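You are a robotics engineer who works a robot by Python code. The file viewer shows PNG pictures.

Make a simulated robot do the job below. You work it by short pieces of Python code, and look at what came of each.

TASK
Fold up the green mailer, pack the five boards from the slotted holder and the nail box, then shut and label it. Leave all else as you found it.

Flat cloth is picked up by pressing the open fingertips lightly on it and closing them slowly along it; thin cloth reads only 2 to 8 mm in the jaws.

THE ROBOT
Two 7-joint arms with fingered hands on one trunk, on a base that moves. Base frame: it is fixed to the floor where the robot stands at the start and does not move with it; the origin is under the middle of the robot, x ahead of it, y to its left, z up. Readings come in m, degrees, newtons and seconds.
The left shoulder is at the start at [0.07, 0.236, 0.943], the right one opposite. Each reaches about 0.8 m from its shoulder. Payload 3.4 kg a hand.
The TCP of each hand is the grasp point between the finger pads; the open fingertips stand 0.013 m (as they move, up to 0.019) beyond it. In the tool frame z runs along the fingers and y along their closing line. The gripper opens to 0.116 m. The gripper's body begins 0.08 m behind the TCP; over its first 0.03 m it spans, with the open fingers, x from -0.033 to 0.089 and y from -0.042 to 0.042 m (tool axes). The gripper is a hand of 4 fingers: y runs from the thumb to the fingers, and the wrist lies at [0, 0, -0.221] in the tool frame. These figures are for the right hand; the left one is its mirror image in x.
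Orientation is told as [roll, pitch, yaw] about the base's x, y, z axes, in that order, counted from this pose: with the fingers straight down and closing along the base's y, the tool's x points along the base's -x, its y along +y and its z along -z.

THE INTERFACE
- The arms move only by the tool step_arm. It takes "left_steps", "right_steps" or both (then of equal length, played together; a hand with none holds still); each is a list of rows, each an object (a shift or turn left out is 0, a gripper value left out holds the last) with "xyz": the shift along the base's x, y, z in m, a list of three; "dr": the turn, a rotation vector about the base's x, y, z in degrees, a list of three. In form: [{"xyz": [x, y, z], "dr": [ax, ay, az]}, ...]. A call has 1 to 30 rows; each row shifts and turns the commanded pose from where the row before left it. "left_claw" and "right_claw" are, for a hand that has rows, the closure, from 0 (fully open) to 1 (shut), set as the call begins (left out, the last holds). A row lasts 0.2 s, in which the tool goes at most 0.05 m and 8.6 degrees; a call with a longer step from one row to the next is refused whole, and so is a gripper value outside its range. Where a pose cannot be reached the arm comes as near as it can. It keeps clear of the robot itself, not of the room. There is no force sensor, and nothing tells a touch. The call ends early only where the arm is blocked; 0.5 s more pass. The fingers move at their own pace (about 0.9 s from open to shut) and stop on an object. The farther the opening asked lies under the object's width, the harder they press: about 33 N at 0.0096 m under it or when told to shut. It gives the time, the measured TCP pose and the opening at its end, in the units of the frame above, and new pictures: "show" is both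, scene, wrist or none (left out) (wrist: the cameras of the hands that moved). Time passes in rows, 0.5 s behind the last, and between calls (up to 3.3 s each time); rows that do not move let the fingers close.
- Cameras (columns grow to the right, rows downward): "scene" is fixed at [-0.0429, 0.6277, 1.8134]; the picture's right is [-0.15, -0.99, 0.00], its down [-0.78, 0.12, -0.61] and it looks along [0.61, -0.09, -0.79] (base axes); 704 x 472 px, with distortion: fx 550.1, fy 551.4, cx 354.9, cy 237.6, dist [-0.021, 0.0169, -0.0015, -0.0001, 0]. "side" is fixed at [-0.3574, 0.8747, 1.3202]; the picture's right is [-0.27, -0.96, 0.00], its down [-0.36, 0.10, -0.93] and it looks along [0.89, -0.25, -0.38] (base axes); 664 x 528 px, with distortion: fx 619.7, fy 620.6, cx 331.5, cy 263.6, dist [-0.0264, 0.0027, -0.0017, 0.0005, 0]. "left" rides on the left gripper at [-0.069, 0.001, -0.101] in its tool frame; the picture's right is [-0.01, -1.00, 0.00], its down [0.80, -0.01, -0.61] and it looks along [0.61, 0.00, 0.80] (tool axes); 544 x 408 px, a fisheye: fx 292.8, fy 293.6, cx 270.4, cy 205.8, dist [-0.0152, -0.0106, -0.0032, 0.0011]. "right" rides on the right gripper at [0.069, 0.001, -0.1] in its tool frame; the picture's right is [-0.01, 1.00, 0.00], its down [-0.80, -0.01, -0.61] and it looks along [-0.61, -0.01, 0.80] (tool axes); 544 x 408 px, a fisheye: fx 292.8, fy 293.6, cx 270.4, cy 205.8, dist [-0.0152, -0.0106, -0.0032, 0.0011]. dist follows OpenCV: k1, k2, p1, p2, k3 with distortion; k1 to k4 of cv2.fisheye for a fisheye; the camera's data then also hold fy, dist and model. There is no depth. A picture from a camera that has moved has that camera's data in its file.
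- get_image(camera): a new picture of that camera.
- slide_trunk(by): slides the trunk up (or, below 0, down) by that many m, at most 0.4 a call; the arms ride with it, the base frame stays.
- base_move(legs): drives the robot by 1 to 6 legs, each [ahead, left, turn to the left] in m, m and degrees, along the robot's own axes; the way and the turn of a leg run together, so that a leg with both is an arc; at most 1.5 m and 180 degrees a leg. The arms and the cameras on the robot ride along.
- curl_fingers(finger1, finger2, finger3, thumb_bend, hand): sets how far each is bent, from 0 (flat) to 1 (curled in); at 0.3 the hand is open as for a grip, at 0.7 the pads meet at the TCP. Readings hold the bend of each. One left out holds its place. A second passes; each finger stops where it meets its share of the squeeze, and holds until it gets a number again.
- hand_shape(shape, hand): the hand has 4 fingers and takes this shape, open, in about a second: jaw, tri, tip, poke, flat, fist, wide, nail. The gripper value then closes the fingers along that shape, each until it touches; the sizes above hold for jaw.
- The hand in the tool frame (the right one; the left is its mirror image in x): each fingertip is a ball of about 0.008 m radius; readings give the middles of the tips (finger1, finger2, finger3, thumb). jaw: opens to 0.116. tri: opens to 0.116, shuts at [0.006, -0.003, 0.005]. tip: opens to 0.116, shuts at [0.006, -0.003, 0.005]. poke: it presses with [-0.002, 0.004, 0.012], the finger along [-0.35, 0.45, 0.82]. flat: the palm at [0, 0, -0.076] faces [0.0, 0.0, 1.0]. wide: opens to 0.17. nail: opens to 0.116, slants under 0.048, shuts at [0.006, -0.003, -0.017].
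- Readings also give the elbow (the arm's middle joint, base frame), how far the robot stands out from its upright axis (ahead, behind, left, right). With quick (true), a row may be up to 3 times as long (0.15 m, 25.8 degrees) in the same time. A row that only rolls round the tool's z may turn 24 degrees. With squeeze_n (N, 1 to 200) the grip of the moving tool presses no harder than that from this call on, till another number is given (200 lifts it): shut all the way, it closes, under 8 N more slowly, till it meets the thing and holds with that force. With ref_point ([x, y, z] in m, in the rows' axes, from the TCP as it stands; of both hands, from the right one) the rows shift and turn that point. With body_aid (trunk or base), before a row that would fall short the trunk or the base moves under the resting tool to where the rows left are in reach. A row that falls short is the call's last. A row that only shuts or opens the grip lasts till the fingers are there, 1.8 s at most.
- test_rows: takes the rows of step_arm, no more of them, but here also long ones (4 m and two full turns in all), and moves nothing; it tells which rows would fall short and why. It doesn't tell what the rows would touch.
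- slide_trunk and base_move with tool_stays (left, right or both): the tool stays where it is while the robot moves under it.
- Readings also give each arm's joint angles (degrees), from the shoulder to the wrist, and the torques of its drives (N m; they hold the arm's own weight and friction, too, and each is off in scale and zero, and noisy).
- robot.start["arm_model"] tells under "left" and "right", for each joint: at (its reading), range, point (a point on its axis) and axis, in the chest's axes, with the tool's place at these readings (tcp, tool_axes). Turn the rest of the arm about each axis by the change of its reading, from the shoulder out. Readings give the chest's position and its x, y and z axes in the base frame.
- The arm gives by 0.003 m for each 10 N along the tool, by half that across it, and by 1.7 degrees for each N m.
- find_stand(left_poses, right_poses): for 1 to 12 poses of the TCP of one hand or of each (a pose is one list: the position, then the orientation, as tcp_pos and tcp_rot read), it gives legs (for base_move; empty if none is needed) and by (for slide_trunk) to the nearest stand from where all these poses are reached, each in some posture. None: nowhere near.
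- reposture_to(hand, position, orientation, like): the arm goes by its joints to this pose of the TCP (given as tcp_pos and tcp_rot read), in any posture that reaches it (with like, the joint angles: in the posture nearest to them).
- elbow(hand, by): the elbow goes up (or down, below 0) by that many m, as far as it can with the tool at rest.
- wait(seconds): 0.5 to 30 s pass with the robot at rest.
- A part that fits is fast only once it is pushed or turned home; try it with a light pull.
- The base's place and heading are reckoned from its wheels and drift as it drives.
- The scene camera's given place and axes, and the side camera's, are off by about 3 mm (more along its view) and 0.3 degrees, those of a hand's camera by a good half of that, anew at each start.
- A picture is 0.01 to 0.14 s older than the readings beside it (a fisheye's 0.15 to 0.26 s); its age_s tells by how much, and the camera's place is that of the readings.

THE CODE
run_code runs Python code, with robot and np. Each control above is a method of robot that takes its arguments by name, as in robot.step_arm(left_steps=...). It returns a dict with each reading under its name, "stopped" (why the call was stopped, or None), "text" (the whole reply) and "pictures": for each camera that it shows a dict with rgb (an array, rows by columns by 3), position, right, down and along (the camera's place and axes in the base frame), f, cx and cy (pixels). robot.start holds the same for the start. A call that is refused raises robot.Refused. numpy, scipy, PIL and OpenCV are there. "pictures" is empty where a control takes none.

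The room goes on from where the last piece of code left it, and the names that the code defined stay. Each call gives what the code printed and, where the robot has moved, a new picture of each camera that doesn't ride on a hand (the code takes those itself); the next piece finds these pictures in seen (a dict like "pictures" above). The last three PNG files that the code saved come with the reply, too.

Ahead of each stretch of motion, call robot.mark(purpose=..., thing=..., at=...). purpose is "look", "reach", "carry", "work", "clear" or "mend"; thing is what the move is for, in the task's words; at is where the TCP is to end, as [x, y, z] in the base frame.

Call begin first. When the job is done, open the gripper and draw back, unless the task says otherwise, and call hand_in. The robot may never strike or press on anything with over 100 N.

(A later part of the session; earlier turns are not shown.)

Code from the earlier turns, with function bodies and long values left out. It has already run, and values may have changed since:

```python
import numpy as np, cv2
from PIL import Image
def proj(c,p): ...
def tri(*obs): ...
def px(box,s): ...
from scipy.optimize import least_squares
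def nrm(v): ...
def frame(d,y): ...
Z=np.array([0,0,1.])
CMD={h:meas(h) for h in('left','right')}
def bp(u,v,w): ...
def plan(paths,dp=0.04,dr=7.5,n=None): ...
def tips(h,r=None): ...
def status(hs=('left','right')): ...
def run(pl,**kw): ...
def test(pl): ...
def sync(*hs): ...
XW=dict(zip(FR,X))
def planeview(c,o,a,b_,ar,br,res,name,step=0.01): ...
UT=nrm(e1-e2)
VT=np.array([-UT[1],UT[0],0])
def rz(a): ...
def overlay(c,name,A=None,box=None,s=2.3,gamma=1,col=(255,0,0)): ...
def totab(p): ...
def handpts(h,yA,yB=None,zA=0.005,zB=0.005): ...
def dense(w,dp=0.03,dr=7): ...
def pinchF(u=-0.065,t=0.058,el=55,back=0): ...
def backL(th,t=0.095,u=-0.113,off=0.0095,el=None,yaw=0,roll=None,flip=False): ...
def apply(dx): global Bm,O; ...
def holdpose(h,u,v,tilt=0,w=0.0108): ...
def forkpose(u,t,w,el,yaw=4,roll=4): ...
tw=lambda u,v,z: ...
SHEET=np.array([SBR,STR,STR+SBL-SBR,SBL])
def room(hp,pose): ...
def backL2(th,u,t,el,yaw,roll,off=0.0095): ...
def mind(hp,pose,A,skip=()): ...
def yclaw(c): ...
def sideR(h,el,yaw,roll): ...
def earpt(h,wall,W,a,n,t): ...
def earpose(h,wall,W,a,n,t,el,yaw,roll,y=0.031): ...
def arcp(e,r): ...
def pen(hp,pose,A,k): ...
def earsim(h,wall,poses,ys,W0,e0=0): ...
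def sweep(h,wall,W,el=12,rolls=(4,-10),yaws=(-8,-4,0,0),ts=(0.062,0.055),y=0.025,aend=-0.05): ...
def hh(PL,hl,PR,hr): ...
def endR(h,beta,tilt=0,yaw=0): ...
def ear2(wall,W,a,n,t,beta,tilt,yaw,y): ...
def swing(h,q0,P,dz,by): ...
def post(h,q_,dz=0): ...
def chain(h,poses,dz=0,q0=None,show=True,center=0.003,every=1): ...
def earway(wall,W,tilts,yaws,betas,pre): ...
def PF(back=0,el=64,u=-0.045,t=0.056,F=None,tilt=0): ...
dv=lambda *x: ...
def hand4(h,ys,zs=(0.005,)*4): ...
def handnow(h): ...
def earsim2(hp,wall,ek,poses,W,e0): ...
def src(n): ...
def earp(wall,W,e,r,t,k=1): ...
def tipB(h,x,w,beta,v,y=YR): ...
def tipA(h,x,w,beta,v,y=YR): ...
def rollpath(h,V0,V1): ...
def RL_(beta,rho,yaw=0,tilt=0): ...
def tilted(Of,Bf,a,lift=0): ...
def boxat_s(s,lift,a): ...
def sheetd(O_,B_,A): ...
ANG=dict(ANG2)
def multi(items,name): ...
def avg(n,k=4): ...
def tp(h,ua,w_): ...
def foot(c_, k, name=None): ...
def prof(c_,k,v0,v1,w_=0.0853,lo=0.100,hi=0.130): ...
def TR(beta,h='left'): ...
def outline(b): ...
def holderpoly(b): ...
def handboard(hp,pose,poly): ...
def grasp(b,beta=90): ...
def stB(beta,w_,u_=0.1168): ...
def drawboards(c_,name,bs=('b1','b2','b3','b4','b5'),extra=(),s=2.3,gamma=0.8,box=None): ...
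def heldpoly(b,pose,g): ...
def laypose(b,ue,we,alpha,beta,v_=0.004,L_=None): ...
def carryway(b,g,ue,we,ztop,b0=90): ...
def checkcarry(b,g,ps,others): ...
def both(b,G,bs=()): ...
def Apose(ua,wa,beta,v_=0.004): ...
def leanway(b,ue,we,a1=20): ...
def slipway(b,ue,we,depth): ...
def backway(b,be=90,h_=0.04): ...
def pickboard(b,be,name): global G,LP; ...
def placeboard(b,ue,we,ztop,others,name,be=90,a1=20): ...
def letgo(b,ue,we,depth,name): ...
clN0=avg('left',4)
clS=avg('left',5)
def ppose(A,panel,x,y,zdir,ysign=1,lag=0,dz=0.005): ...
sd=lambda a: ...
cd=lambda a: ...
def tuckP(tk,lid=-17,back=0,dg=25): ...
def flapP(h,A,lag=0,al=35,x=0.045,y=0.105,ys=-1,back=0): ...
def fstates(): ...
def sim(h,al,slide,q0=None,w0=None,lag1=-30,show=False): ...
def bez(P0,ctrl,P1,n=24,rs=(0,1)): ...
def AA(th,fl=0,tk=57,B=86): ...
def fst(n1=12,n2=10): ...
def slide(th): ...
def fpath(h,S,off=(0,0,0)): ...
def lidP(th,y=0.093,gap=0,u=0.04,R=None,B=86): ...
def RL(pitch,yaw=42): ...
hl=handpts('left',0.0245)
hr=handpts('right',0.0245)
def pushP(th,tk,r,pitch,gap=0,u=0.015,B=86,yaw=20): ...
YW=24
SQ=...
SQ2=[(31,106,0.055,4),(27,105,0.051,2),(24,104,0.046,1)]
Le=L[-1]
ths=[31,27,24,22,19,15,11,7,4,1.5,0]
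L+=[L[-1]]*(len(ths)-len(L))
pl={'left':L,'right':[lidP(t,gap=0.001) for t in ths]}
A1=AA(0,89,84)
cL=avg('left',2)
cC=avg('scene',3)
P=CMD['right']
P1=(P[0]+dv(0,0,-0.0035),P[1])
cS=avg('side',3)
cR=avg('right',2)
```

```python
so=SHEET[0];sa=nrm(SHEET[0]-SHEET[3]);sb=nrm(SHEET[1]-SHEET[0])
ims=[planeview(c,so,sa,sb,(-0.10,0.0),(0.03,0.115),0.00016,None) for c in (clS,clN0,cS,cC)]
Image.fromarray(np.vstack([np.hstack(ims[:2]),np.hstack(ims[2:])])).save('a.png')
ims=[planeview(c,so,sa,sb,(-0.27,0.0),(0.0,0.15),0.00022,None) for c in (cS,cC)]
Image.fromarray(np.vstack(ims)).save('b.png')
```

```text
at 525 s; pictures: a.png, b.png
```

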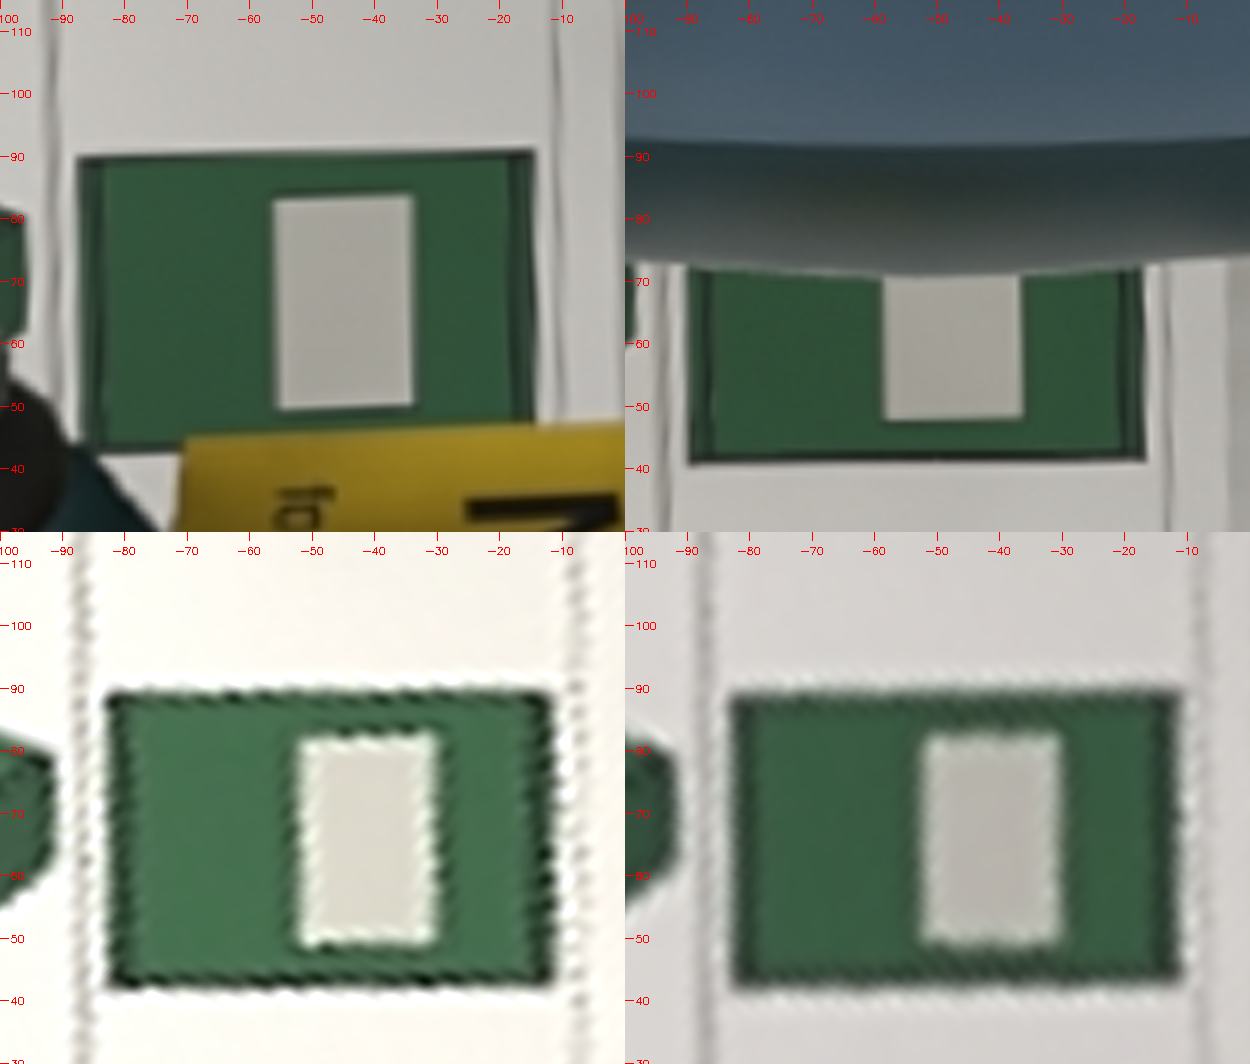

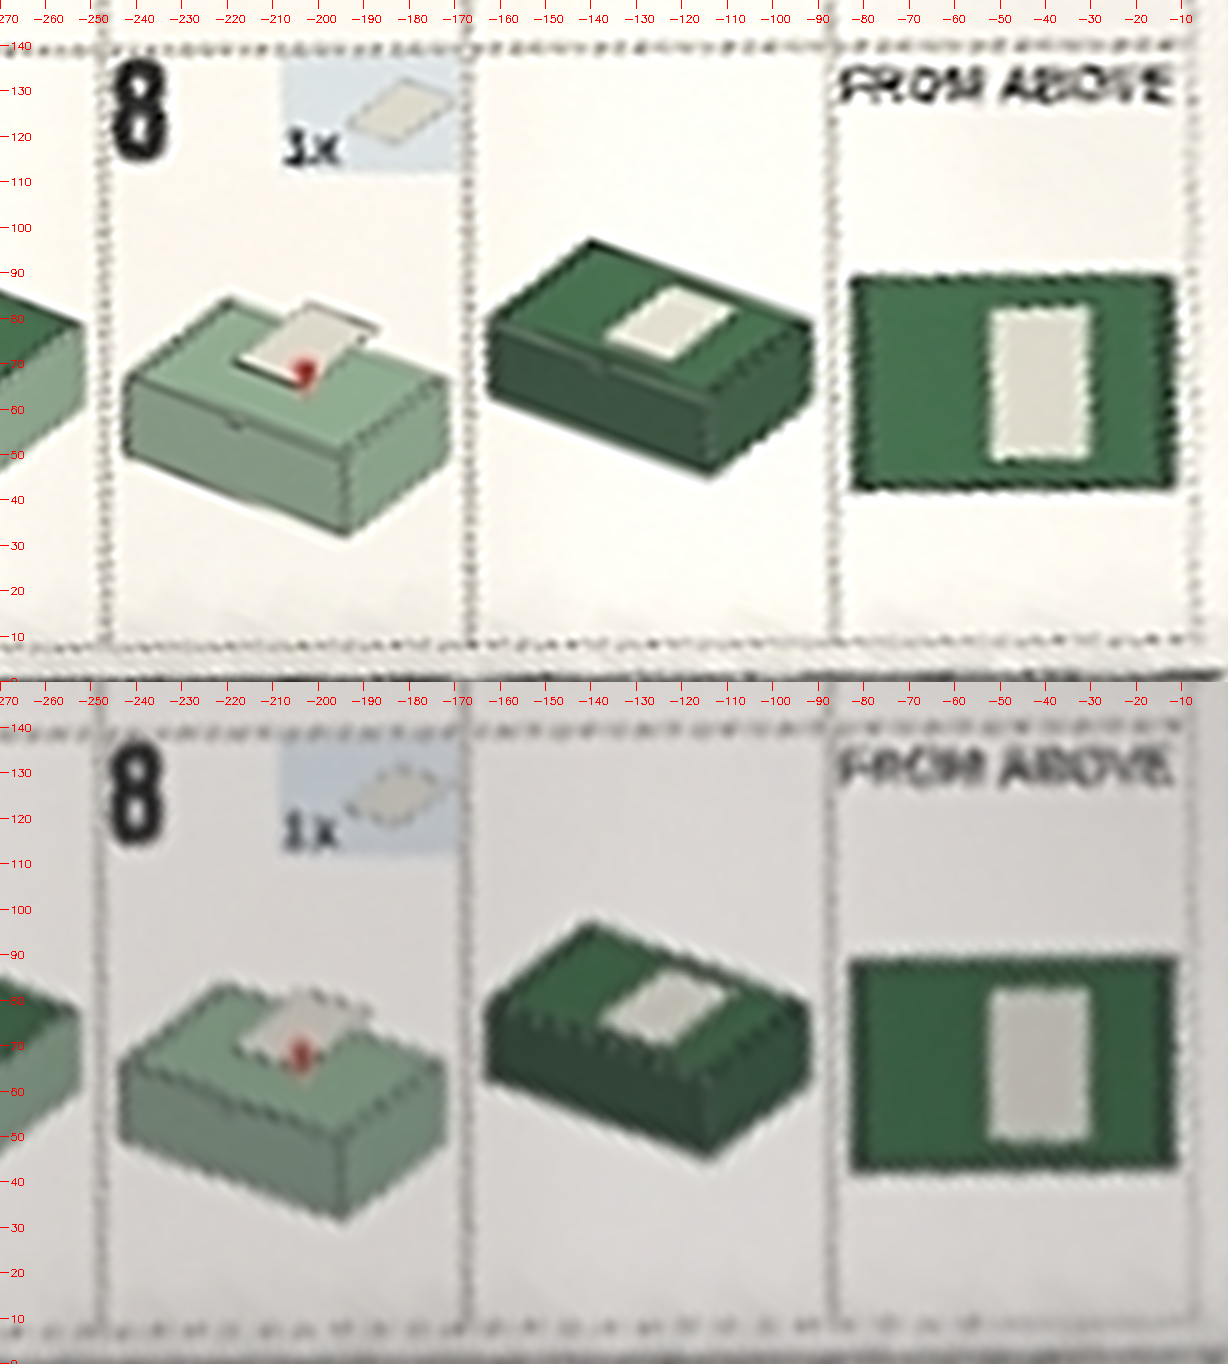

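```python
ANG.update(AA(-1.3,89,84,B=86.8))
LB=np.array([XW['label%d'%i] for i in (1,2,3,4)]);print(np.array([totab(p) for p in LB]))
def drawpoly(c,name,polys,box,s,gamma=1):
    im=Image.fromarray((255*(np.asarray(c['rgb'])/255.)**gamma).astype(np.uint8)).crop(box);im=np.array(im.resize((int(im.width*s),int(im.height*s)),Image.BICUBIC))
    for p in polys:
        q=np.vstack([np.linspace(a,b,10) for a,b in zip(p,np.roll(p,-1,0))]);uv=(proj(c,q)+.5-box[:2])*s
        for i in range(0,len(q)-1,2):cv2.line(im,tuple(np.int32(uv[i]*8)),tuple(np.int32(uv[i+1]*8)),(255,0,0),1,cv2.LINE_AA,3)
    if name:Image.fromarray(im).save(name)
    return im
drawpoly(cS,'a.png',[LB],(265,168,335,222),14,0.7)
near=(LB[1]+LB[2])/2;far=(LB[0]+LB[3])/2;ax=nrm((far-near)*[1,1,0]);lyaw=np.degrees(np.arctan2(-(ax@UT),ax@VT));print(lyaw,np.linalg.norm(far-near))
def HR(yaw,pitch,ys):
    z=-sd(yaw)*cd(pitch)*UT+cd(yaw)*cd(pitch)*VT-sd(pitch)*Z;return frame(z,ys*Z)
def HP(c,yaw,pitch,ys,back=0):
    R=HR(yaw,pitch,ys);return (c-R[:,2]*(0.005+back),R)
for ys in(1,-1):
  for dy,pi in((0,20),(-8,15)):
    print('ys',ys,dy,pi)
    G=HP(near+ax*0.012,lyaw+dy,pi,ys);Gp=HP(near+ax*0.012,lyaw+dy,pi,ys,0.05)
    w=bez(CMD['right'],[CMD['right'][0]+0.1*Z,Gp[0]+0.1*Z-0.05*ax],Gp)+[G]
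    q_=chain('right',dense([CMD['right']]+w),every=6)
    PL=HP(bp(0.02,-0.035,0.125),-5+dy,25,ys)
    w=bez(G,[G[0]+0.1*Z,PL[0]+0.08*Z],PL)+[HP(bp(0.02,-0.04,0.105),-5+dy,36,ys)]
    chain('right',dense([G]+w),q0=q_,every=5)
```

```text
[[0.7583 1.2372 0.8778]
 [0.7817 1.1253 0.8774]
 [0.7095 1.1112 0.8751]
 [0.6897 1.2245 0.874 ]]
10.87173633885062 0.11466209643045948
ys 1 0 20
   [0.148 0.06  0.171] [ 27  70 -55 119  61 -39 -14] 0.0 elbow [0.78 0.66 1.23] wrist [0.58 0.88 1.15] shelf 46
   [0.308 0.122 0.164] [  7  82 -43 101 132  -9 -75] 0.0 elbow [0.8  0.62 1.27] wrist [0.74 0.87 1.1 ] shelf 34
   [0.4   0.209 0.087] [   7   41  -12   56  146  -24 -109] 0.0 elbow [0.7  0.64 1.11] wrist [0.79 0.89 0.96] shelf 30
   [0.393 0.235 0.077] [  16   36  -14   45  143  -27 -111] 0.0 elbow [0.68 0.68 1.11] wrist [0.78 0.92 0.95] shelf 59
   [0.299 0.166 0.152] [ -8  57 -23 100 146  16 -90] 0.0 elbow [0.75 0.6  1.16] wrist [0.66 0.86 1.03] shelf 27
   [0.182 0.079 0.172] [-13  51 -34 123 143  44 -98] 0.0 elbow [0.73 0.57 1.14] wrist [0.53 0.79 1.06] shelf 8
   [ 0.064 -0.007  0.164] [ -16   29  -51  124  124   62 -106] 0.0 elbow [0.64 0.54 1.07] wrist [0.39 0.71 1.05] shelf -24
   [ 0.02  -0.044  0.108] [ -16   16  -54  114  127   68 -110] 0.0 elbow [0.58 0.53 1.06] wrist [0.33 0.7  1.04] shelf -30
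ys 1 -8 15
   [0.143 0.058 0.169] [ 25  70 -55 121  52 -37  -6] 0.0 elbow [0.78 0.65 1.22] wrist [0.58 0.87 1.14] shelf 45
   [0.305 0.121 0.16 ] [ -5  80 -33 104  37   0  19] 0.0 elbow [0.8  0.61 1.25] wrist [0.72 0.85 1.08] shelf 32
   [0.396 0.207 0.085] [  8  46 -30  60  35  20  17] 0.0 elbow [0.72 0.64 1.12] wrist [0.76 0.88 0.94] shelf 29
   [0.392 0.235 0.077] [ 18  42 -38  48  31  22  22] 0.0 elbow [0.7  0.68 1.12] wrist [0.75 0.91 0.93] shelf 58
   [0.298 0.165 0.151] [-14  15   8 101  23 -17  -6] 0.0 elbow [0.61 0.55 1.06] wrist [0.64 0.85 1.02] shelf -9
   [0.181 0.079 0.172] [-30 -16   2 121  -3 -21 -10] 0.0 elbow [0.46 0.48 1.08] wrist [0.5  0.78 1.05] shelf -2
   [ 0.063 -0.007  0.164] [-47 -22 -23 120 -85 -21  58] 0.0 elbow [0.42 0.42 1.13] wrist [0.36 0.71 1.05] shelf 64
   [ 0.019 -0.044  0.108] [-44 -22 -30 110 -81 -37  58] 0.0 elbow [0.41 0.43 1.13] wrist [0.31 0.71 1.04] shelf 64
ys -1 0 20
   [0.116 0.049 0.166] [ 52  52 -77 120  43 -77 -46] 0.0 elbow [0.73 0.74 1.21] wrist [0.46 0.89 1.17] shelf 63
   [0.282 0.111 0.168] [ 48  79 -83 119  18 -45 -70] 0.0 elbow [0.79 0.65 1.27] wrist [0.61 0.86 1.13] shelf 44
   [0.402 0.178 0.114] [ 26  71 -70  78 -99 -19   3] 0.0 elbow [0.78 0.65 1.22] wrist [0.77 0.87 1.01] shelf 40
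   [0.393 0.235 0.077] [  38   51  -82   45 -128  -30   28] 0.0 elbow [0.72 0.71 1.17] wrist [0.78 0.92 0.95] shelf 49
   [0.299 0.166 0.152] [ 13  69 -54 100 -49 -25 -61] 0.0 elbow [0.78 0.63 1.21] wrist [0.66 0.86 1.03] shelf 40
   [0.182 0.079 0.172] [ 11  63 -61 123 -37 -54 -82] 0.0 elbow [0.76 0.63 1.18] wrist [0.53 0.78 1.06] shelf 39
   [ 0.064 -0.007  0.164] [  6  39 -71 124 -49 -77 -94] 0.0 elbow [0.68 0.62 1.09] wrist [0.39 0.71 1.05] shelf 40
   [ 0.02  -0.044  0.108] [  3  26 -72 114 -43 -81 -97] 0.0 elbow [0.62 0.61 1.06] wrist [0.33 0.7  1.04] shelf 42
ys -1 -8 15
   [0.115 0.048 0.165] [ 53  50 -78 120  41 -80 -42] 0.0 elbow [0.72 0.75 1.2 ] wrist [0.45 0.88 1.17] shelf 64
   [0.278 0.109 0.165] [ 50  75 -86 120  11 -54 -61] 0.0 elbow [0.79 0.67 1.26] wrist [0.59 0.86 1.12] shelf 48
   [0.396 0.176 0.109] [ 35  69 -85  80 -72 -33 -18] 0.0 elbow [0.77 0.66 1.22] wrist [0.74 0.86 0.98] shelf 43
   [0.392 0.235 0.077] [ 39  50 -89  48 -97 -35   5] 0.0 elbow [0.72 0.72 1.17] wrist [0.75 0.91 0.93] shelf 52
   [0.298 0.165 0.151] [ 32  68 -78 101 -46 -43 -55] 0.0 elbow [0.77 0.66 1.21] wrist [0.64 0.85 1.02] shelf 47
   [0.181 0.079 0.172] [ 28  60 -82 121 -37 -70 -74] 0.0 elbow [0.75 0.67 1.18] wrist [0.5  0.78 1.05] shelf 47
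   [ 0.063 -0.007  0.164] [ 21  35 -87 120 -44 -93 -84] 0.0 elbow [0.66 0.68 1.1 ] wrist [0.36 0.71 1.05] shelf 53
   [ 0.019 -0.044  0.108] [ 15  23 -83 110 -36 -95 -86] 0.0 elbow [0.61 0.66 1.07] wrist [0.31 0.71 1.04] shelf 64
at 525 s; pictures: a.png
```

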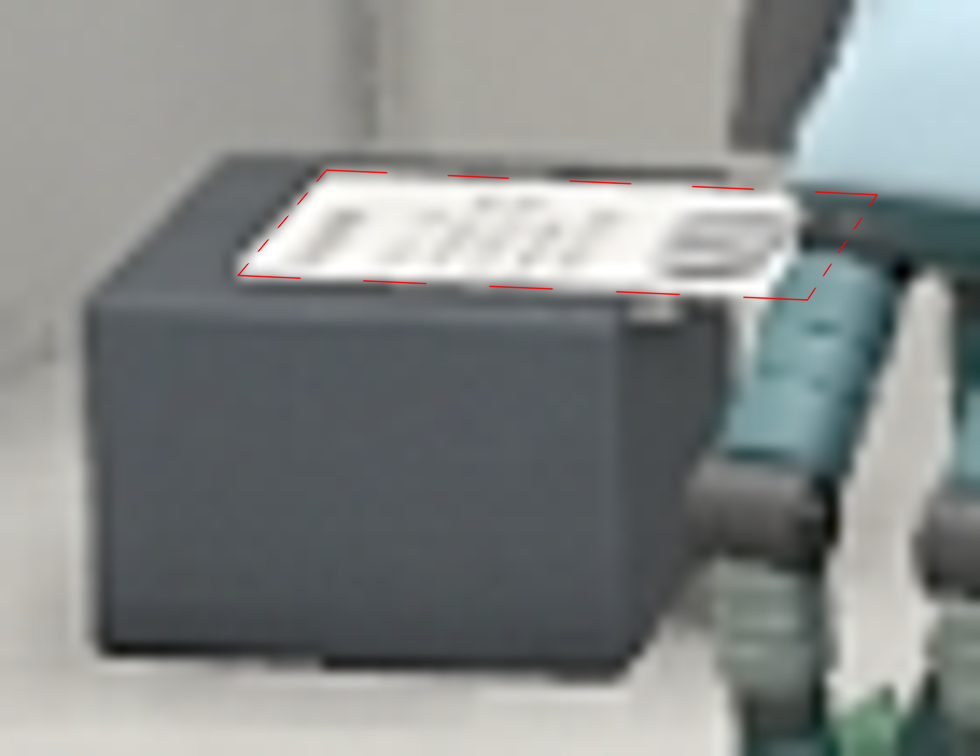

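```python
DY,PI=-5,15
G=HP(near+ax*0.011,lyaw+DY,PI,-1);Gp=HP(near+ax*0.011,lyaw+DY,PI,-1,0.055)
sync('right')
w=bez(CMD['right'],[CMD['right'][0]+0.085*Z+0.02*UT,Gp[0]+0.08*Z-0.07*ax-0.03*UT],Gp,rs=(0.05,0.97))
pl=plan({'right':w},dp=0.042,dr=8);print(len(pl['right']),[round(mind(hr,P,ANG)[0]*1000) for P in pl['right']]);print([hh(CMD['left'],hl,P,hr).split()[-1] for P in pl['right']])
chain('right',pl['right']+[G],every=3);test(pl)
hz=lambda P,hp_:((hp_[1]@P[1].T+P[0])[:,2]-hp_[2]).min()-0.8005
print('above table',hz(G,handpts('right',0.031)),hz(Gp,handpts('right',0.031)))
```

```text
17 [20, 31, 40, 46, 49, 49, 62, 77, 96, 114, 135, 159, 183, 207, 229, 240, 248]
['82', '87', '95', '102', '116', '130', '149', '175', '198', '207', '220', '236', '255', '275', '297', '318', '340']
   [0.067 0.029 0.142] [ 48  42 -74 112  51 -79 -33] 0.0 elbow [0.69 0.76 1.18] wrist [0.43 0.91 1.16] shelf 65
   [0.143 0.051 0.157] [ 51  55 -79 121  37 -76 -45] 0.0 elbow [0.74 0.73 1.21] wrist [0.47 0.88 1.16] shelf 62
   [0.233 0.081 0.158] [ 49  70 -84 124  18 -62 -57] 0.0 elbow [0.78 0.68 1.24] wrist [0.55 0.85 1.13] shelf 51
   [0.319 0.116 0.145] [ 43  79 -87 114 -11 -41 -54] 0.0 elbow [0.79 0.65 1.26] wrist [0.64 0.84 1.08] shelf 42
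   [0.382 0.153 0.12 ] [ 34  74 -85  90 -63 -32 -23] 0.0 elbow [0.78 0.65 1.24] wrist [0.73 0.84 1.01] shelf 41
   [0.393 0.234 0.077] [  39   49  -89   45 -105  -36   13] 0.0 elbow [0.72 0.72 1.17] wrist [0.77 0.91 0.93] shelf 46
every row is in reach
right fingertips at the last pose, as now bent (base frame): [[1.262, 0.377, 0.864], [1.23, 0.397, 0.863], [1.236, 0.407, 0.91], [1.268, 0.387, 0.911]]
above table 0.027940533349285257 0.0421755808299239
at 525 s; pictures: scene, side
```

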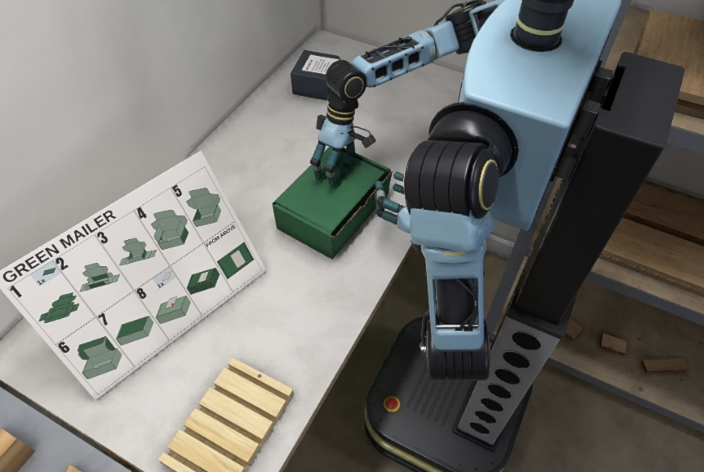

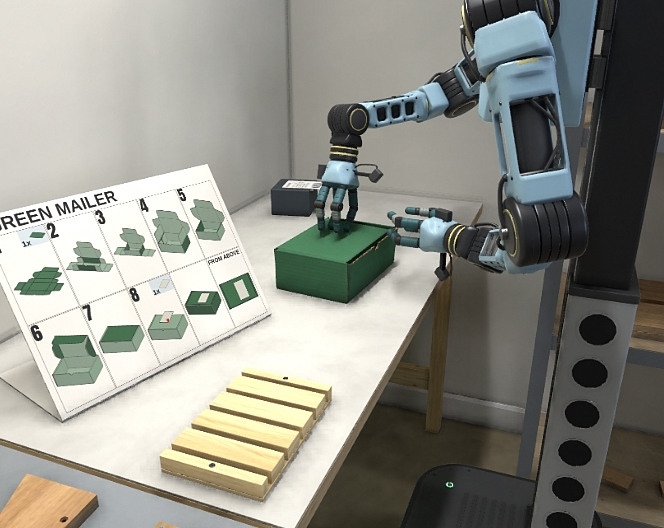

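```python
robot.mark(purpose='reach',thing='label on its dispenser',at=[float(x) for x in G[0]])
run({'right':pl['right'][:3]});status(('right',))
cS=avg('side',3);overlay(cS,'c.png',False,box=(255,160,415,310),s=7,gamma=0.75)
cR=avg('right',2);overlay(cR,'b.png',None,s=2.0,gamma=0.8)
```

```text
right tcp [0.0654 0.029  0.1378] err mm [-1.5  0.1 -4.4] deg 0.7 open 0.033 bend [0.59, 0.59, 0.59, 0.58] q [ 47  43 -73 112  50 -78 -34] elbow [0.69 0.76 1.18]
   tips [[(47.5), (5.7), (131.3)], [(37.0), (41.3), (139.1)], [(82.8), (53.8), (134.4)], [(92.4), (17.9), (128.0)]]
at 526 s; pictures: scene, side, c.png, b.png
```

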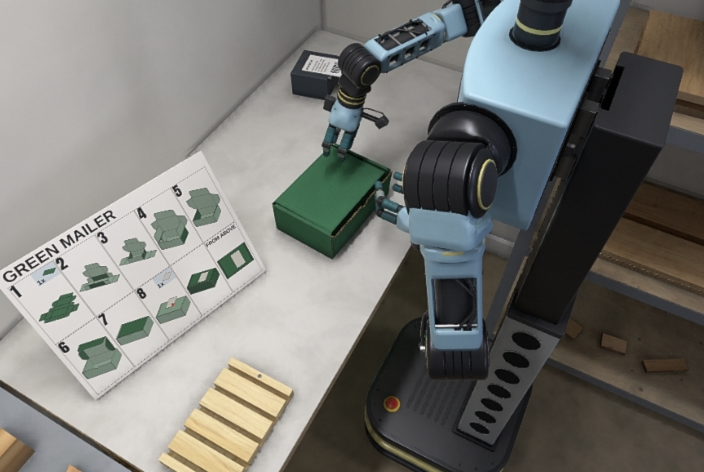

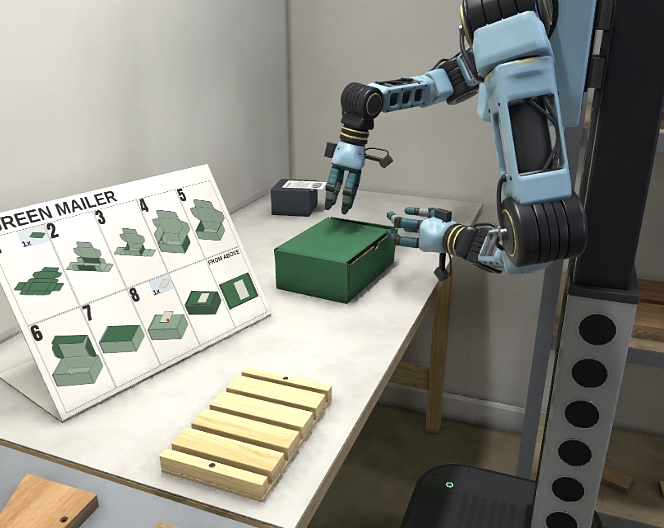

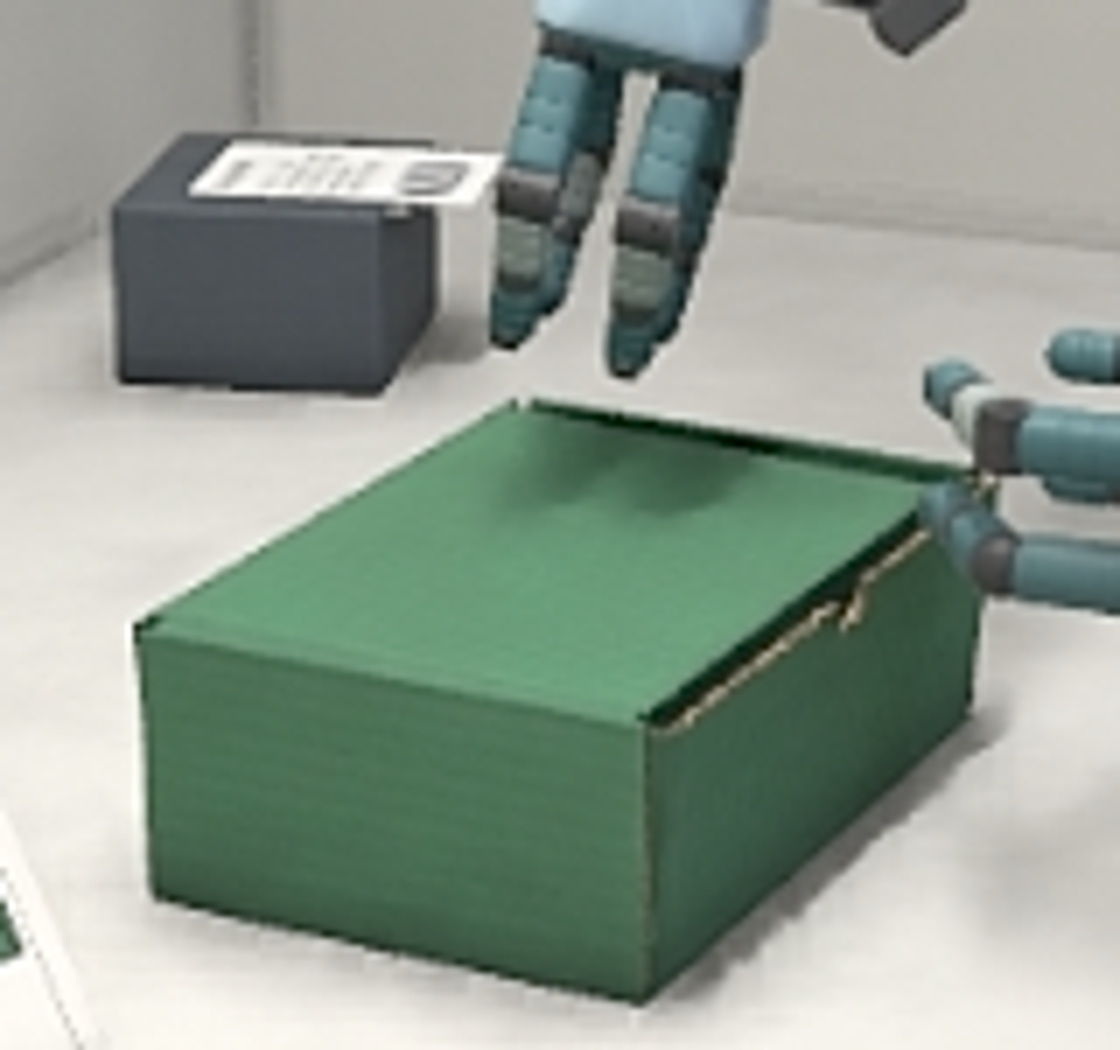

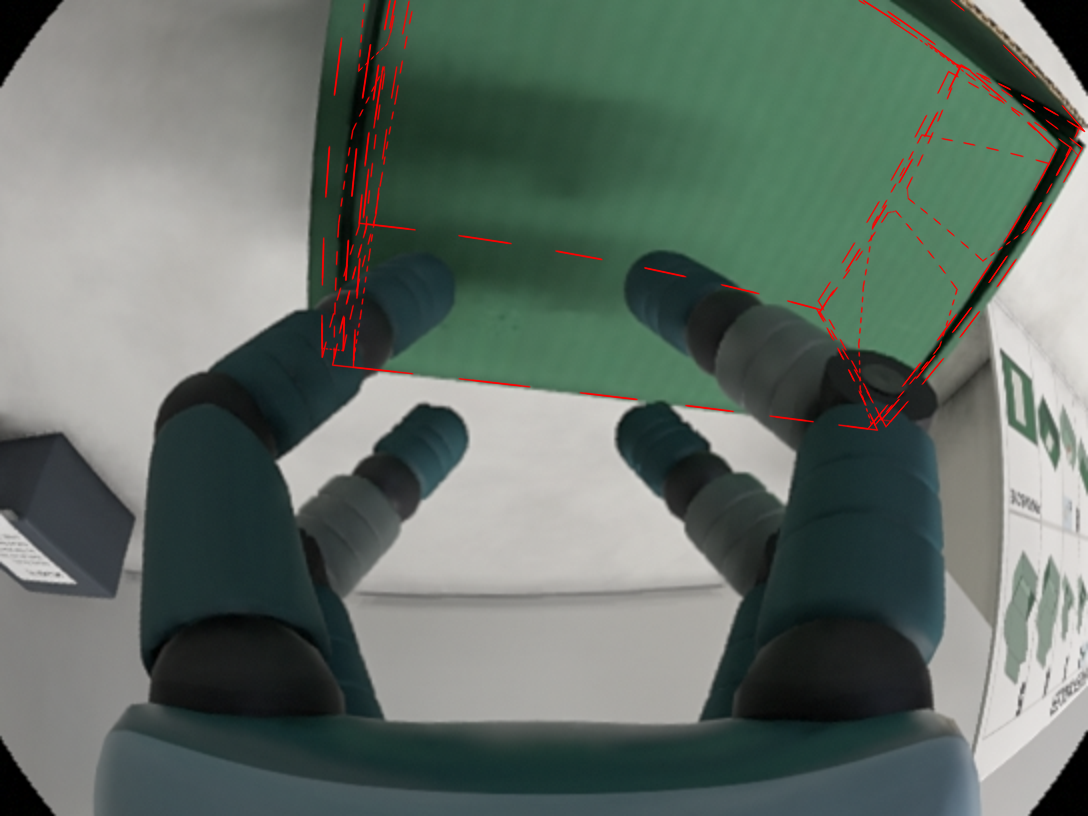

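```python
run({'right':pl['right'][3:]});status(('right',));print([totab(t).round(4) for t in tips('right')])
cR=avg('right',3);cS=avg('side',4);cC=avg('scene',4)
drawpoly(cR,'a.png',[LB],(120,40,420,340),3.6,0.8);drawpoly(cS,'b.png',[LB],(265,160,365,225),11,0.8);drawpoly(cC,'c.png',[LB],(282,38,392,108),10,0.9)
```

```text
right tcp [0.4023 0.1808 0.087 ] err mm [-0.6 -0.8 -4.3] deg 0.7 open 0.033 bend [0.59, 0.59, 0.59, 0.58] q [ 34  62 -88  65 -95 -39   1] elbow [0.75 0.68 1.19]
   tips [[(421.1), (183.0), (63.6)], [(383.9), (175.4), (62.5)], [(382.0), (188.3), (108.4)], [(419.2), (194.3), (108.9)]]
[array([0.7677, 1.0711, 0.8641]), array([0.73  , 1.0669, 0.863 ]), array([0.7292, 1.0799, 0.9089]), array([0.7668, 1.0826, 0.9094])]
at 531 s; pictures: scene, side, a.png, b.png, c.png
```

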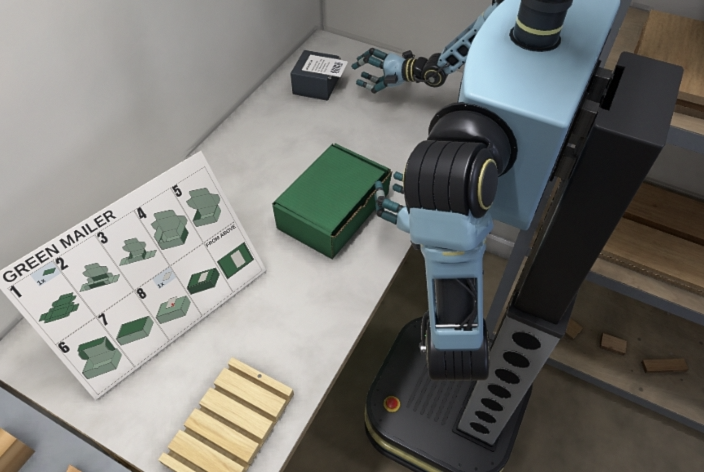

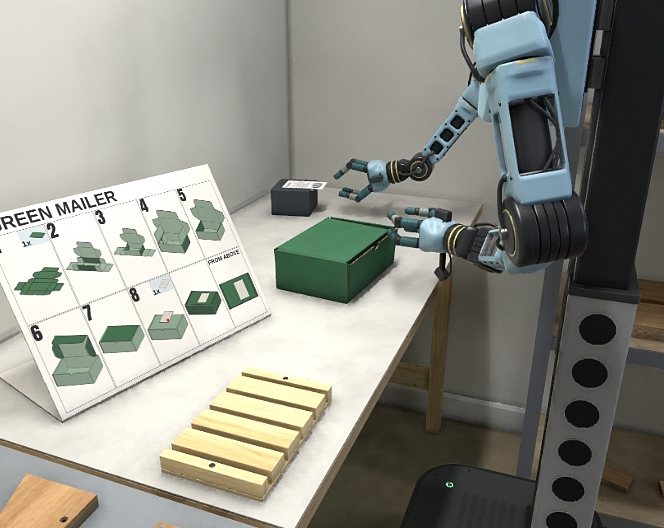

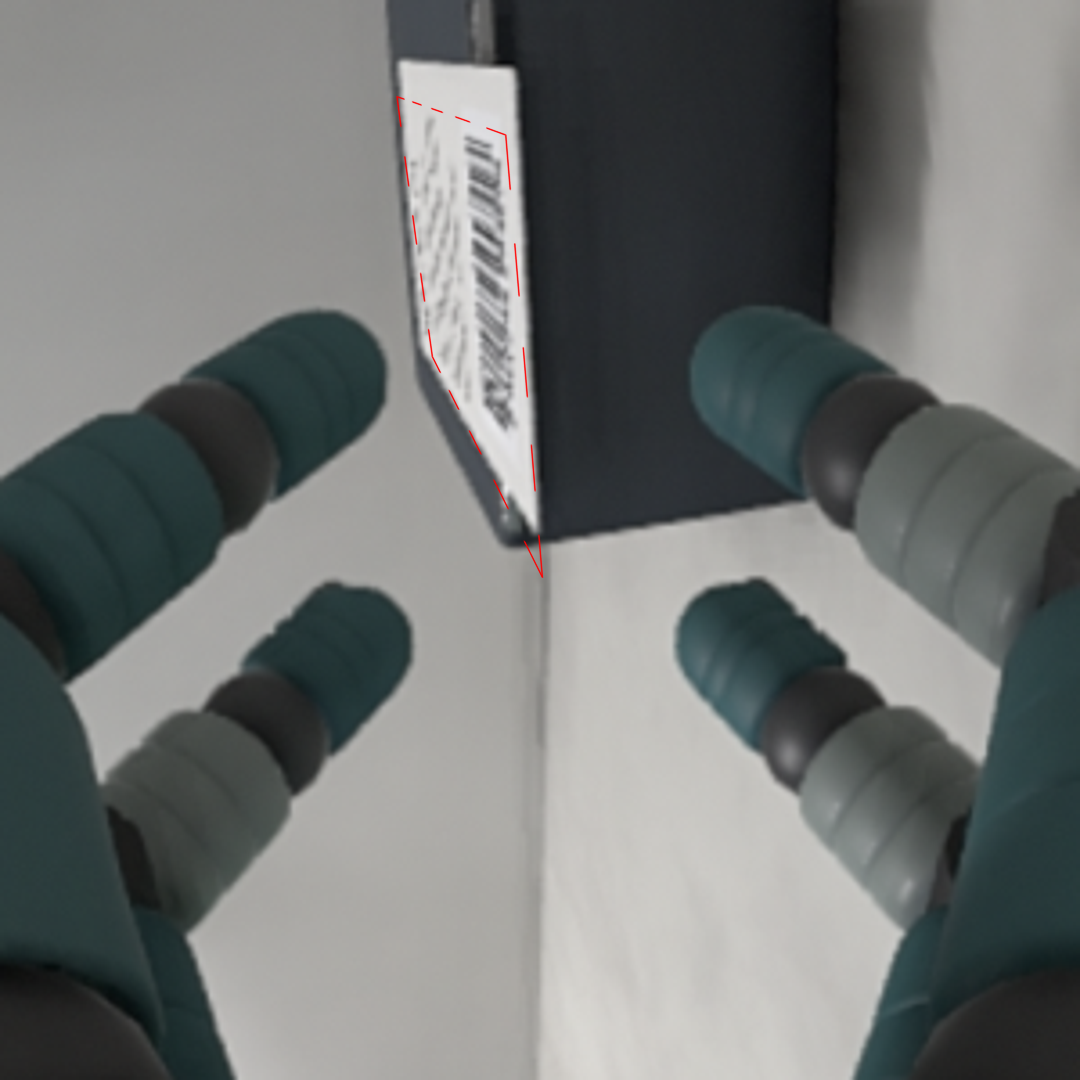

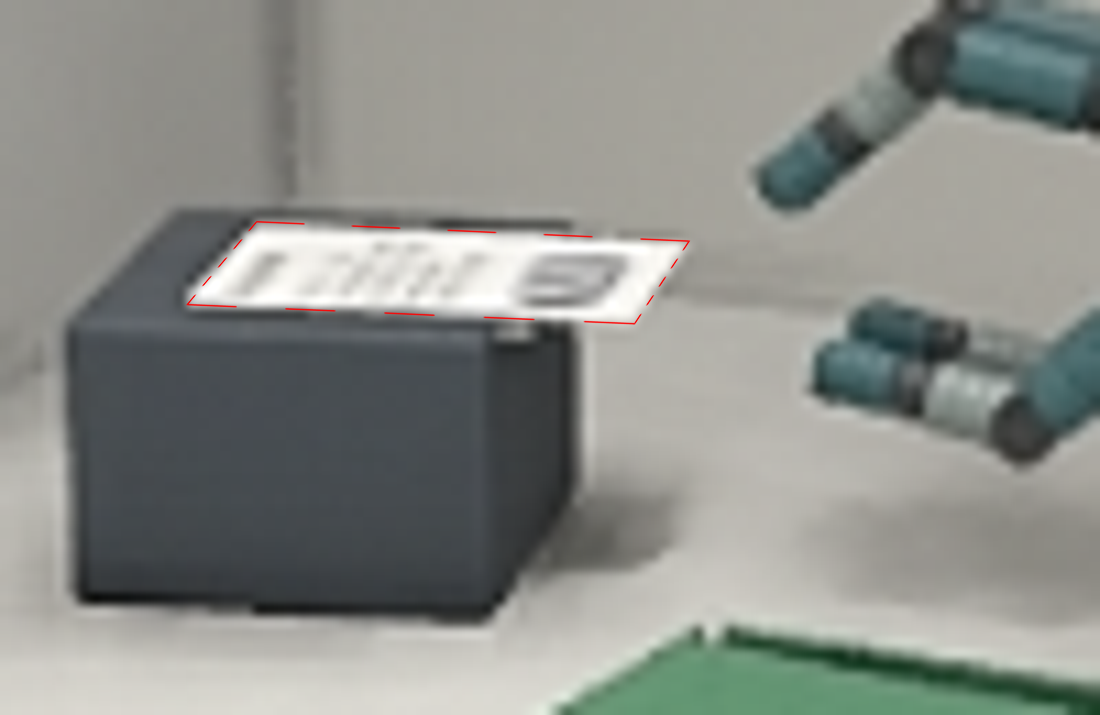

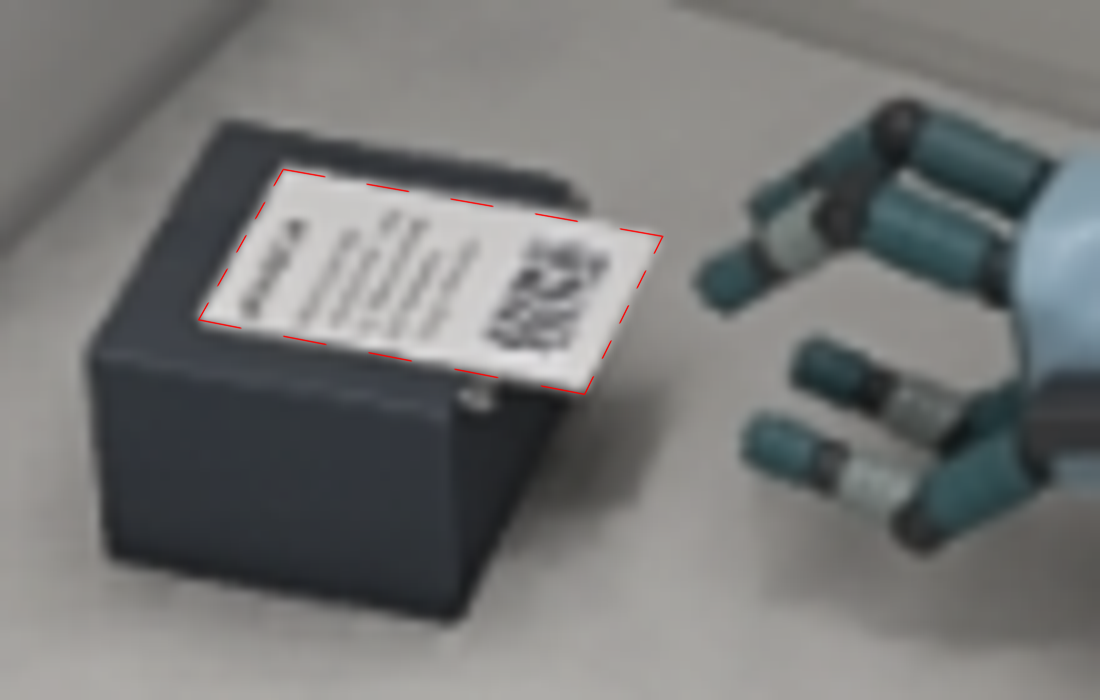

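```python
pA=px((120,40,420,340),3.6);pB=px((265,160,365,225),11);pCc=px((282,38,392,108),10)
T4=np.array(tips('right'))
dS=np.mean([np.array(pB(*a))-proj(cS,T4[i][None])[0] for i,a in((0,(877,322)),(1,(838,367)),(2,(783,185)))],0)
dC=np.mean([np.array(pCc(*a))-proj(cC,T4[i][None])[0] for i,a in((0,(818,363)),(1,(768,440)),(2,(725,284)))],0);print(dS,dC)
ob=[(cR,[pA(418,352),pA(539,536),pA(516,67),pA(400,60)],np.zeros(2),1.0),(cS,[pB(257,222),pB(689,241),pB(635,323),pB(188,304)],dS,1.0),(cC,[pCc(283,167),pCc(663,236),pCc(586,393),pCc(199,319)],dC,1.0)]
def lrect(x):
    c=tw(x[0],x[1],x[2]);a=-sd(x[3])*UT+cd(x[3])*VT;b_=cd(x[3])*UT+sd(x[3])*VT
    return np.array([c+a*x[5]+b_*x[4]/2,c+b_*x[4]/2,c-b_*x[4]/2,c+a*x[5]-b_*x[4]/2])
f=lambda x:np.concatenate([((proj(c,lrect(x))+d-np.array(uv))*wt).ravel() for c,uv,d,wt in ob])
s=least_squares(f,[0.746,1.118,0.876,11,0.074,0.115]);print(s.x.round(4),f(s.x).round(1));LX=s.x;LB=lrect(LX)
bar=tri((cS,np.array(pB(515,331))-dS),(cC,np.array(pCc(480,397))-dC),(cR,pA(480,10))) if False else None
print([totab(np.array(tri((cR,pA(484,-5)),(cS,np.array(pB(515,331))-dS))[0])) if False else ''])
drawpoly(cR,'a.png',[LB],(90,0,450,340),3.0,0.6)
```

```text
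[   0.6299 -153.5822] [   0.9062 -283.8938]
[ 0.518   1.2713  0.5705 31.125  -0.2034  0.0849] [ 148.9   97.8  139.8   58.5  143.    79.   148.7   81.5  -76.6   -4.5  -82.6   -8.9  -80.7  -48.9  -69.9  -45.   -71.7 -134.2  -81.2 -142.3  -71.
 -205.6  -58.8 -197.1]
['']
at 531 s; pictures: a.png
```

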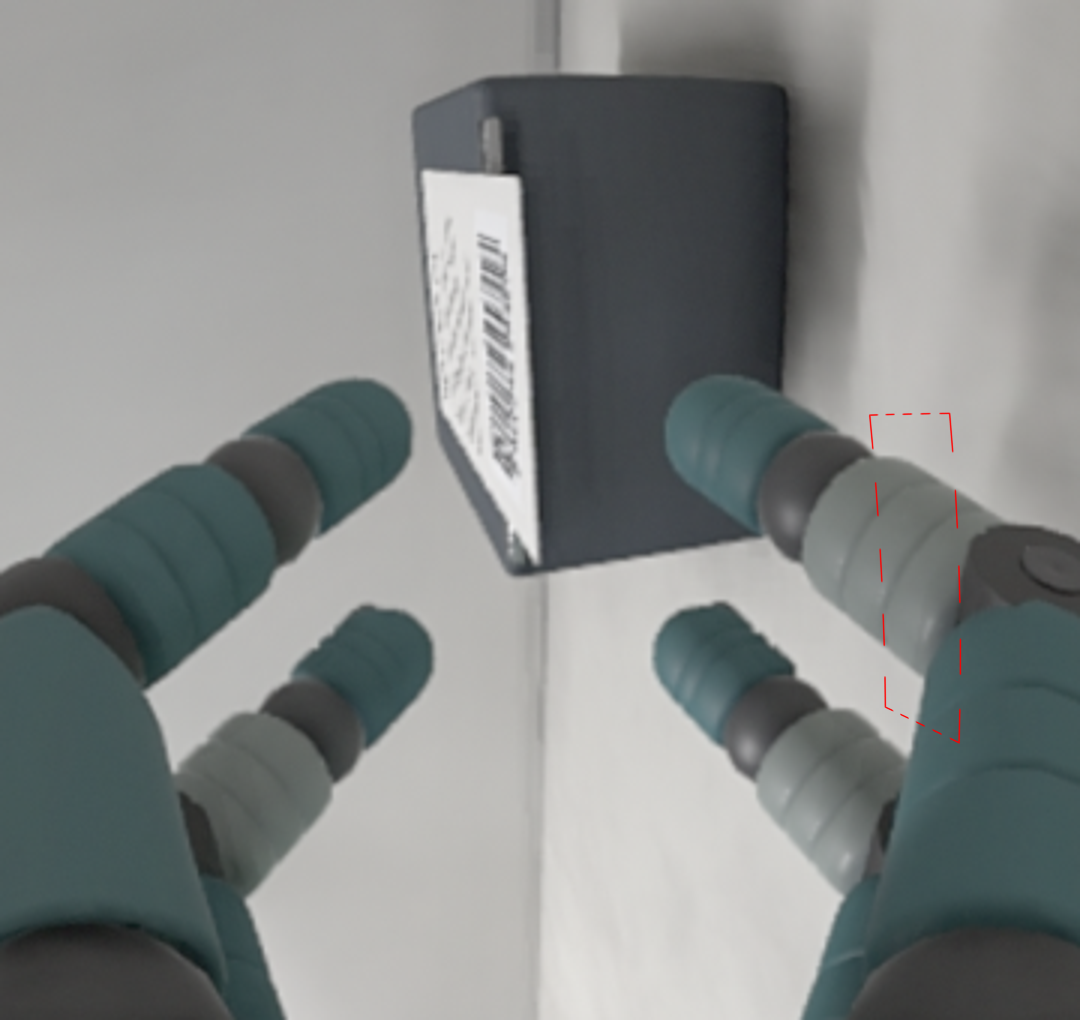

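```python
pj=lambda c:proj(c,T4)
dS=np.mean([np.array(pB(*a))-pj(cS)[i] for i,a in((0,(877,322)),(1,(838,367)),(2,(783,185)))],0)
dC=np.mean([np.array(pCc(*a))-pj(cC)[i] for i,a in((0,(818,363)),(1,(768,440)),(2,(725,284)))],0);print(dS,dC)
ob=[(cR,[pA(418,352),pA(539,536),pA(516,67),pA(400,60)],np.zeros(2),1.0),(cS,[pB(257,222),pB(689,241),pB(635,323),pB(188,304)],dS,1.0),(cC,[pCc(283,167),pCc(663,236),pCc(586,393),pCc(199,319)],dC,1.0)]
s=least_squares(f,[0.746,1.118,0.876,11,0.074,0.115]);print(s.x.round(4),f(s.x).round(1));LX=s.x;LB=lrect(LX)
near=(LB[1]+LB[2])/2;far=(LB[0]+LB[3])/2;ax=nrm(far-near);lyaw=LX[3];lat=nrm(LB[1]-LB[2])
p3=px((90,0,450,340),3.0)
for nm,a,b_,c3 in(('bar end',p3(491,119),pB(515,331),pCc(480,397)),('body front top',p3(488,80),pB(487,338),pCc(450,410))):
    g=lambda x:np.r_[proj(cR,x)-a,proj(cS,x)+dS-b_,proj(cC,x)+dC-c3];s2=least_squares(g,near);print(nm,'along',round((s2.x-near)@ax,4),'lat',round((s2.x-near)@lat,4),'dz',round(s2.x[2]-near[2],4),g(s2.x).round(1))
drawpoly(cR,'a.png',[LB],(90,0,450,340),3.0,0.6)
```

```text
[ 0.6299 -0.0153] [0.9062 0.3467]
[ 0.7568  1.1182  0.8759 14.5035 -0.0696  0.1193] [  1.7  -2.    0.6  -4.3  -0.9   1.8   0.2   6.   -5.4   6.5  -1.9   6.    6.1  -7.7   5.5  -7.2  -7.1  14.3  -4.1  13.4   9.5 -16.7   8.2 -15. ]
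bar end along 0.0596 lat -0.0482 dz -0.0128 [  5.6   2.8  -2.9  -5.9   1.3 -18.8]
body front top along 0.0696 lat -0.0585 dz -0.0157 [  6.6   3.4  -3.2  -6.6   2.  -21.7]
at 531 s; pictures: a.png
```

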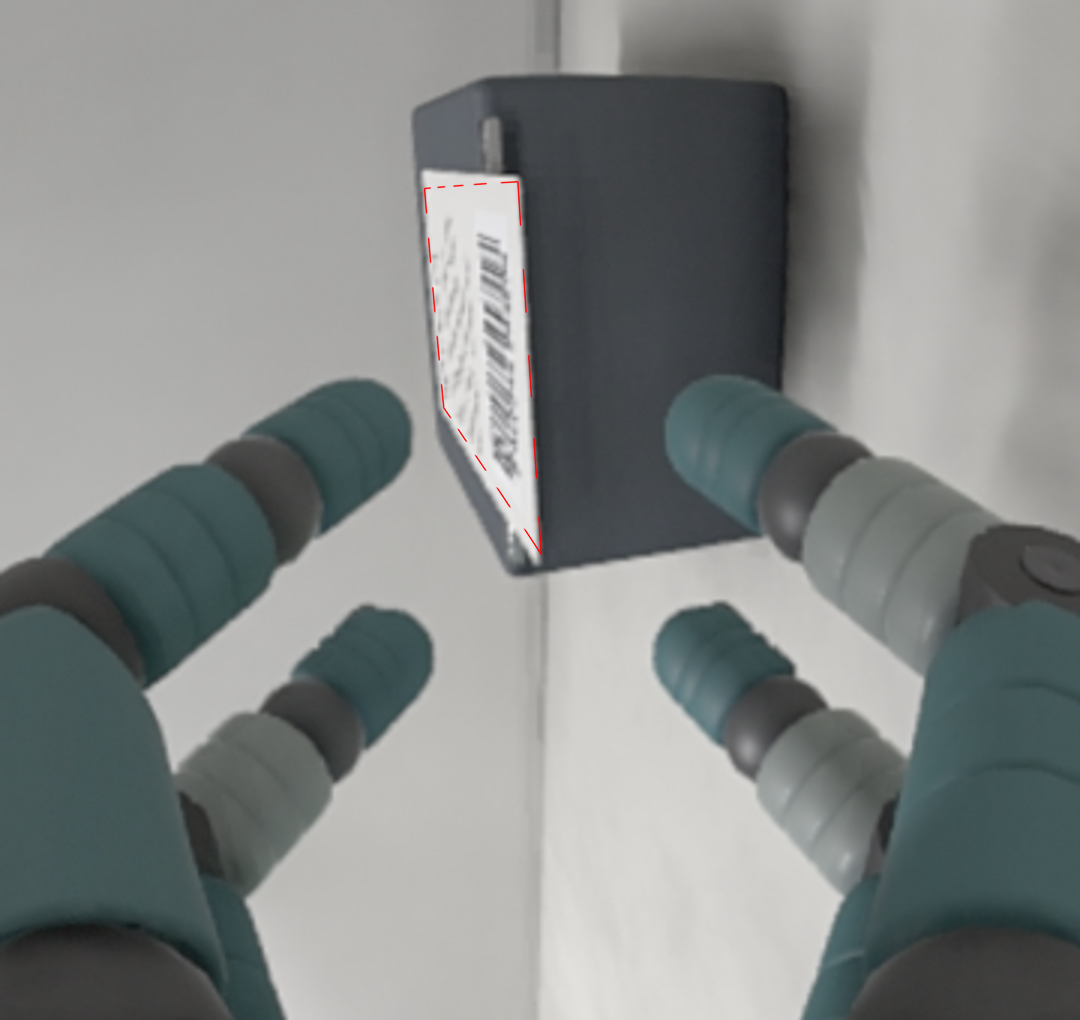

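```python
ob[0]=(cR,[pA(400,60),pA(516,67),pA(539,536),pA(418,352)],np.zeros(2),1.0)
s=least_squares(f,[0.746,1.118,0.876,11,0.074,0.115]);print(s.x.round(4),f(s.x).round(1));LX=s.x;LB=lrect(LX)
near=(LB[1]+LB[2])/2;far=(LB[0]+LB[3])/2;ax=nrm(far-near);lyaw=LX[3];lat=nrm(LB[1]-LB[2])
for nm,a,b_,c3 in(('bar left end',p3(515,549),pB(515,331),pCc(480,397)),('body front top left',p3(516,573),pB(487,338),pCc(450,410))):
    g=lambda x:np.r_[proj(cR,x)-a,proj(cS,x)+dS-b_,proj(cC,x)+dC-c3];s2=least_squares(g,near);print(nm,'along',round((s2.x-near)@ax,4),'lat',round((s2.x-near)@lat,4),'dz',round(s2.x[2]-near[2],4),g(s2.x).round(1))
drawpoly(cR,'a.png',[LB],(90,0,450,340),3.0,0.6)
```

```text
[ 0.7526  1.1232  0.8748 12.3456  0.0771  0.1154] [ 0.9  0.3 -1.   0.  -0.3  0.6  2.4 -0.8 -0.5  0.1 -0.3 -0.1  0.  -0.5 -0.4 -0.4  0.2 -0.5  0.4 -1.1  0.5 -0.9 -0.  -0.3]
bar left end along 0.0293 lat -0.0482 dz -0.0017 [ 0.2  0.1 -0.2 -0.1  0.  -0.5]
body front top left along 0.0346 lat -0.0573 dz -0.0025 [-0.1 -0.  -0.2  0.3  0.3  0.1]
at 531 s; pictures: a.png
```

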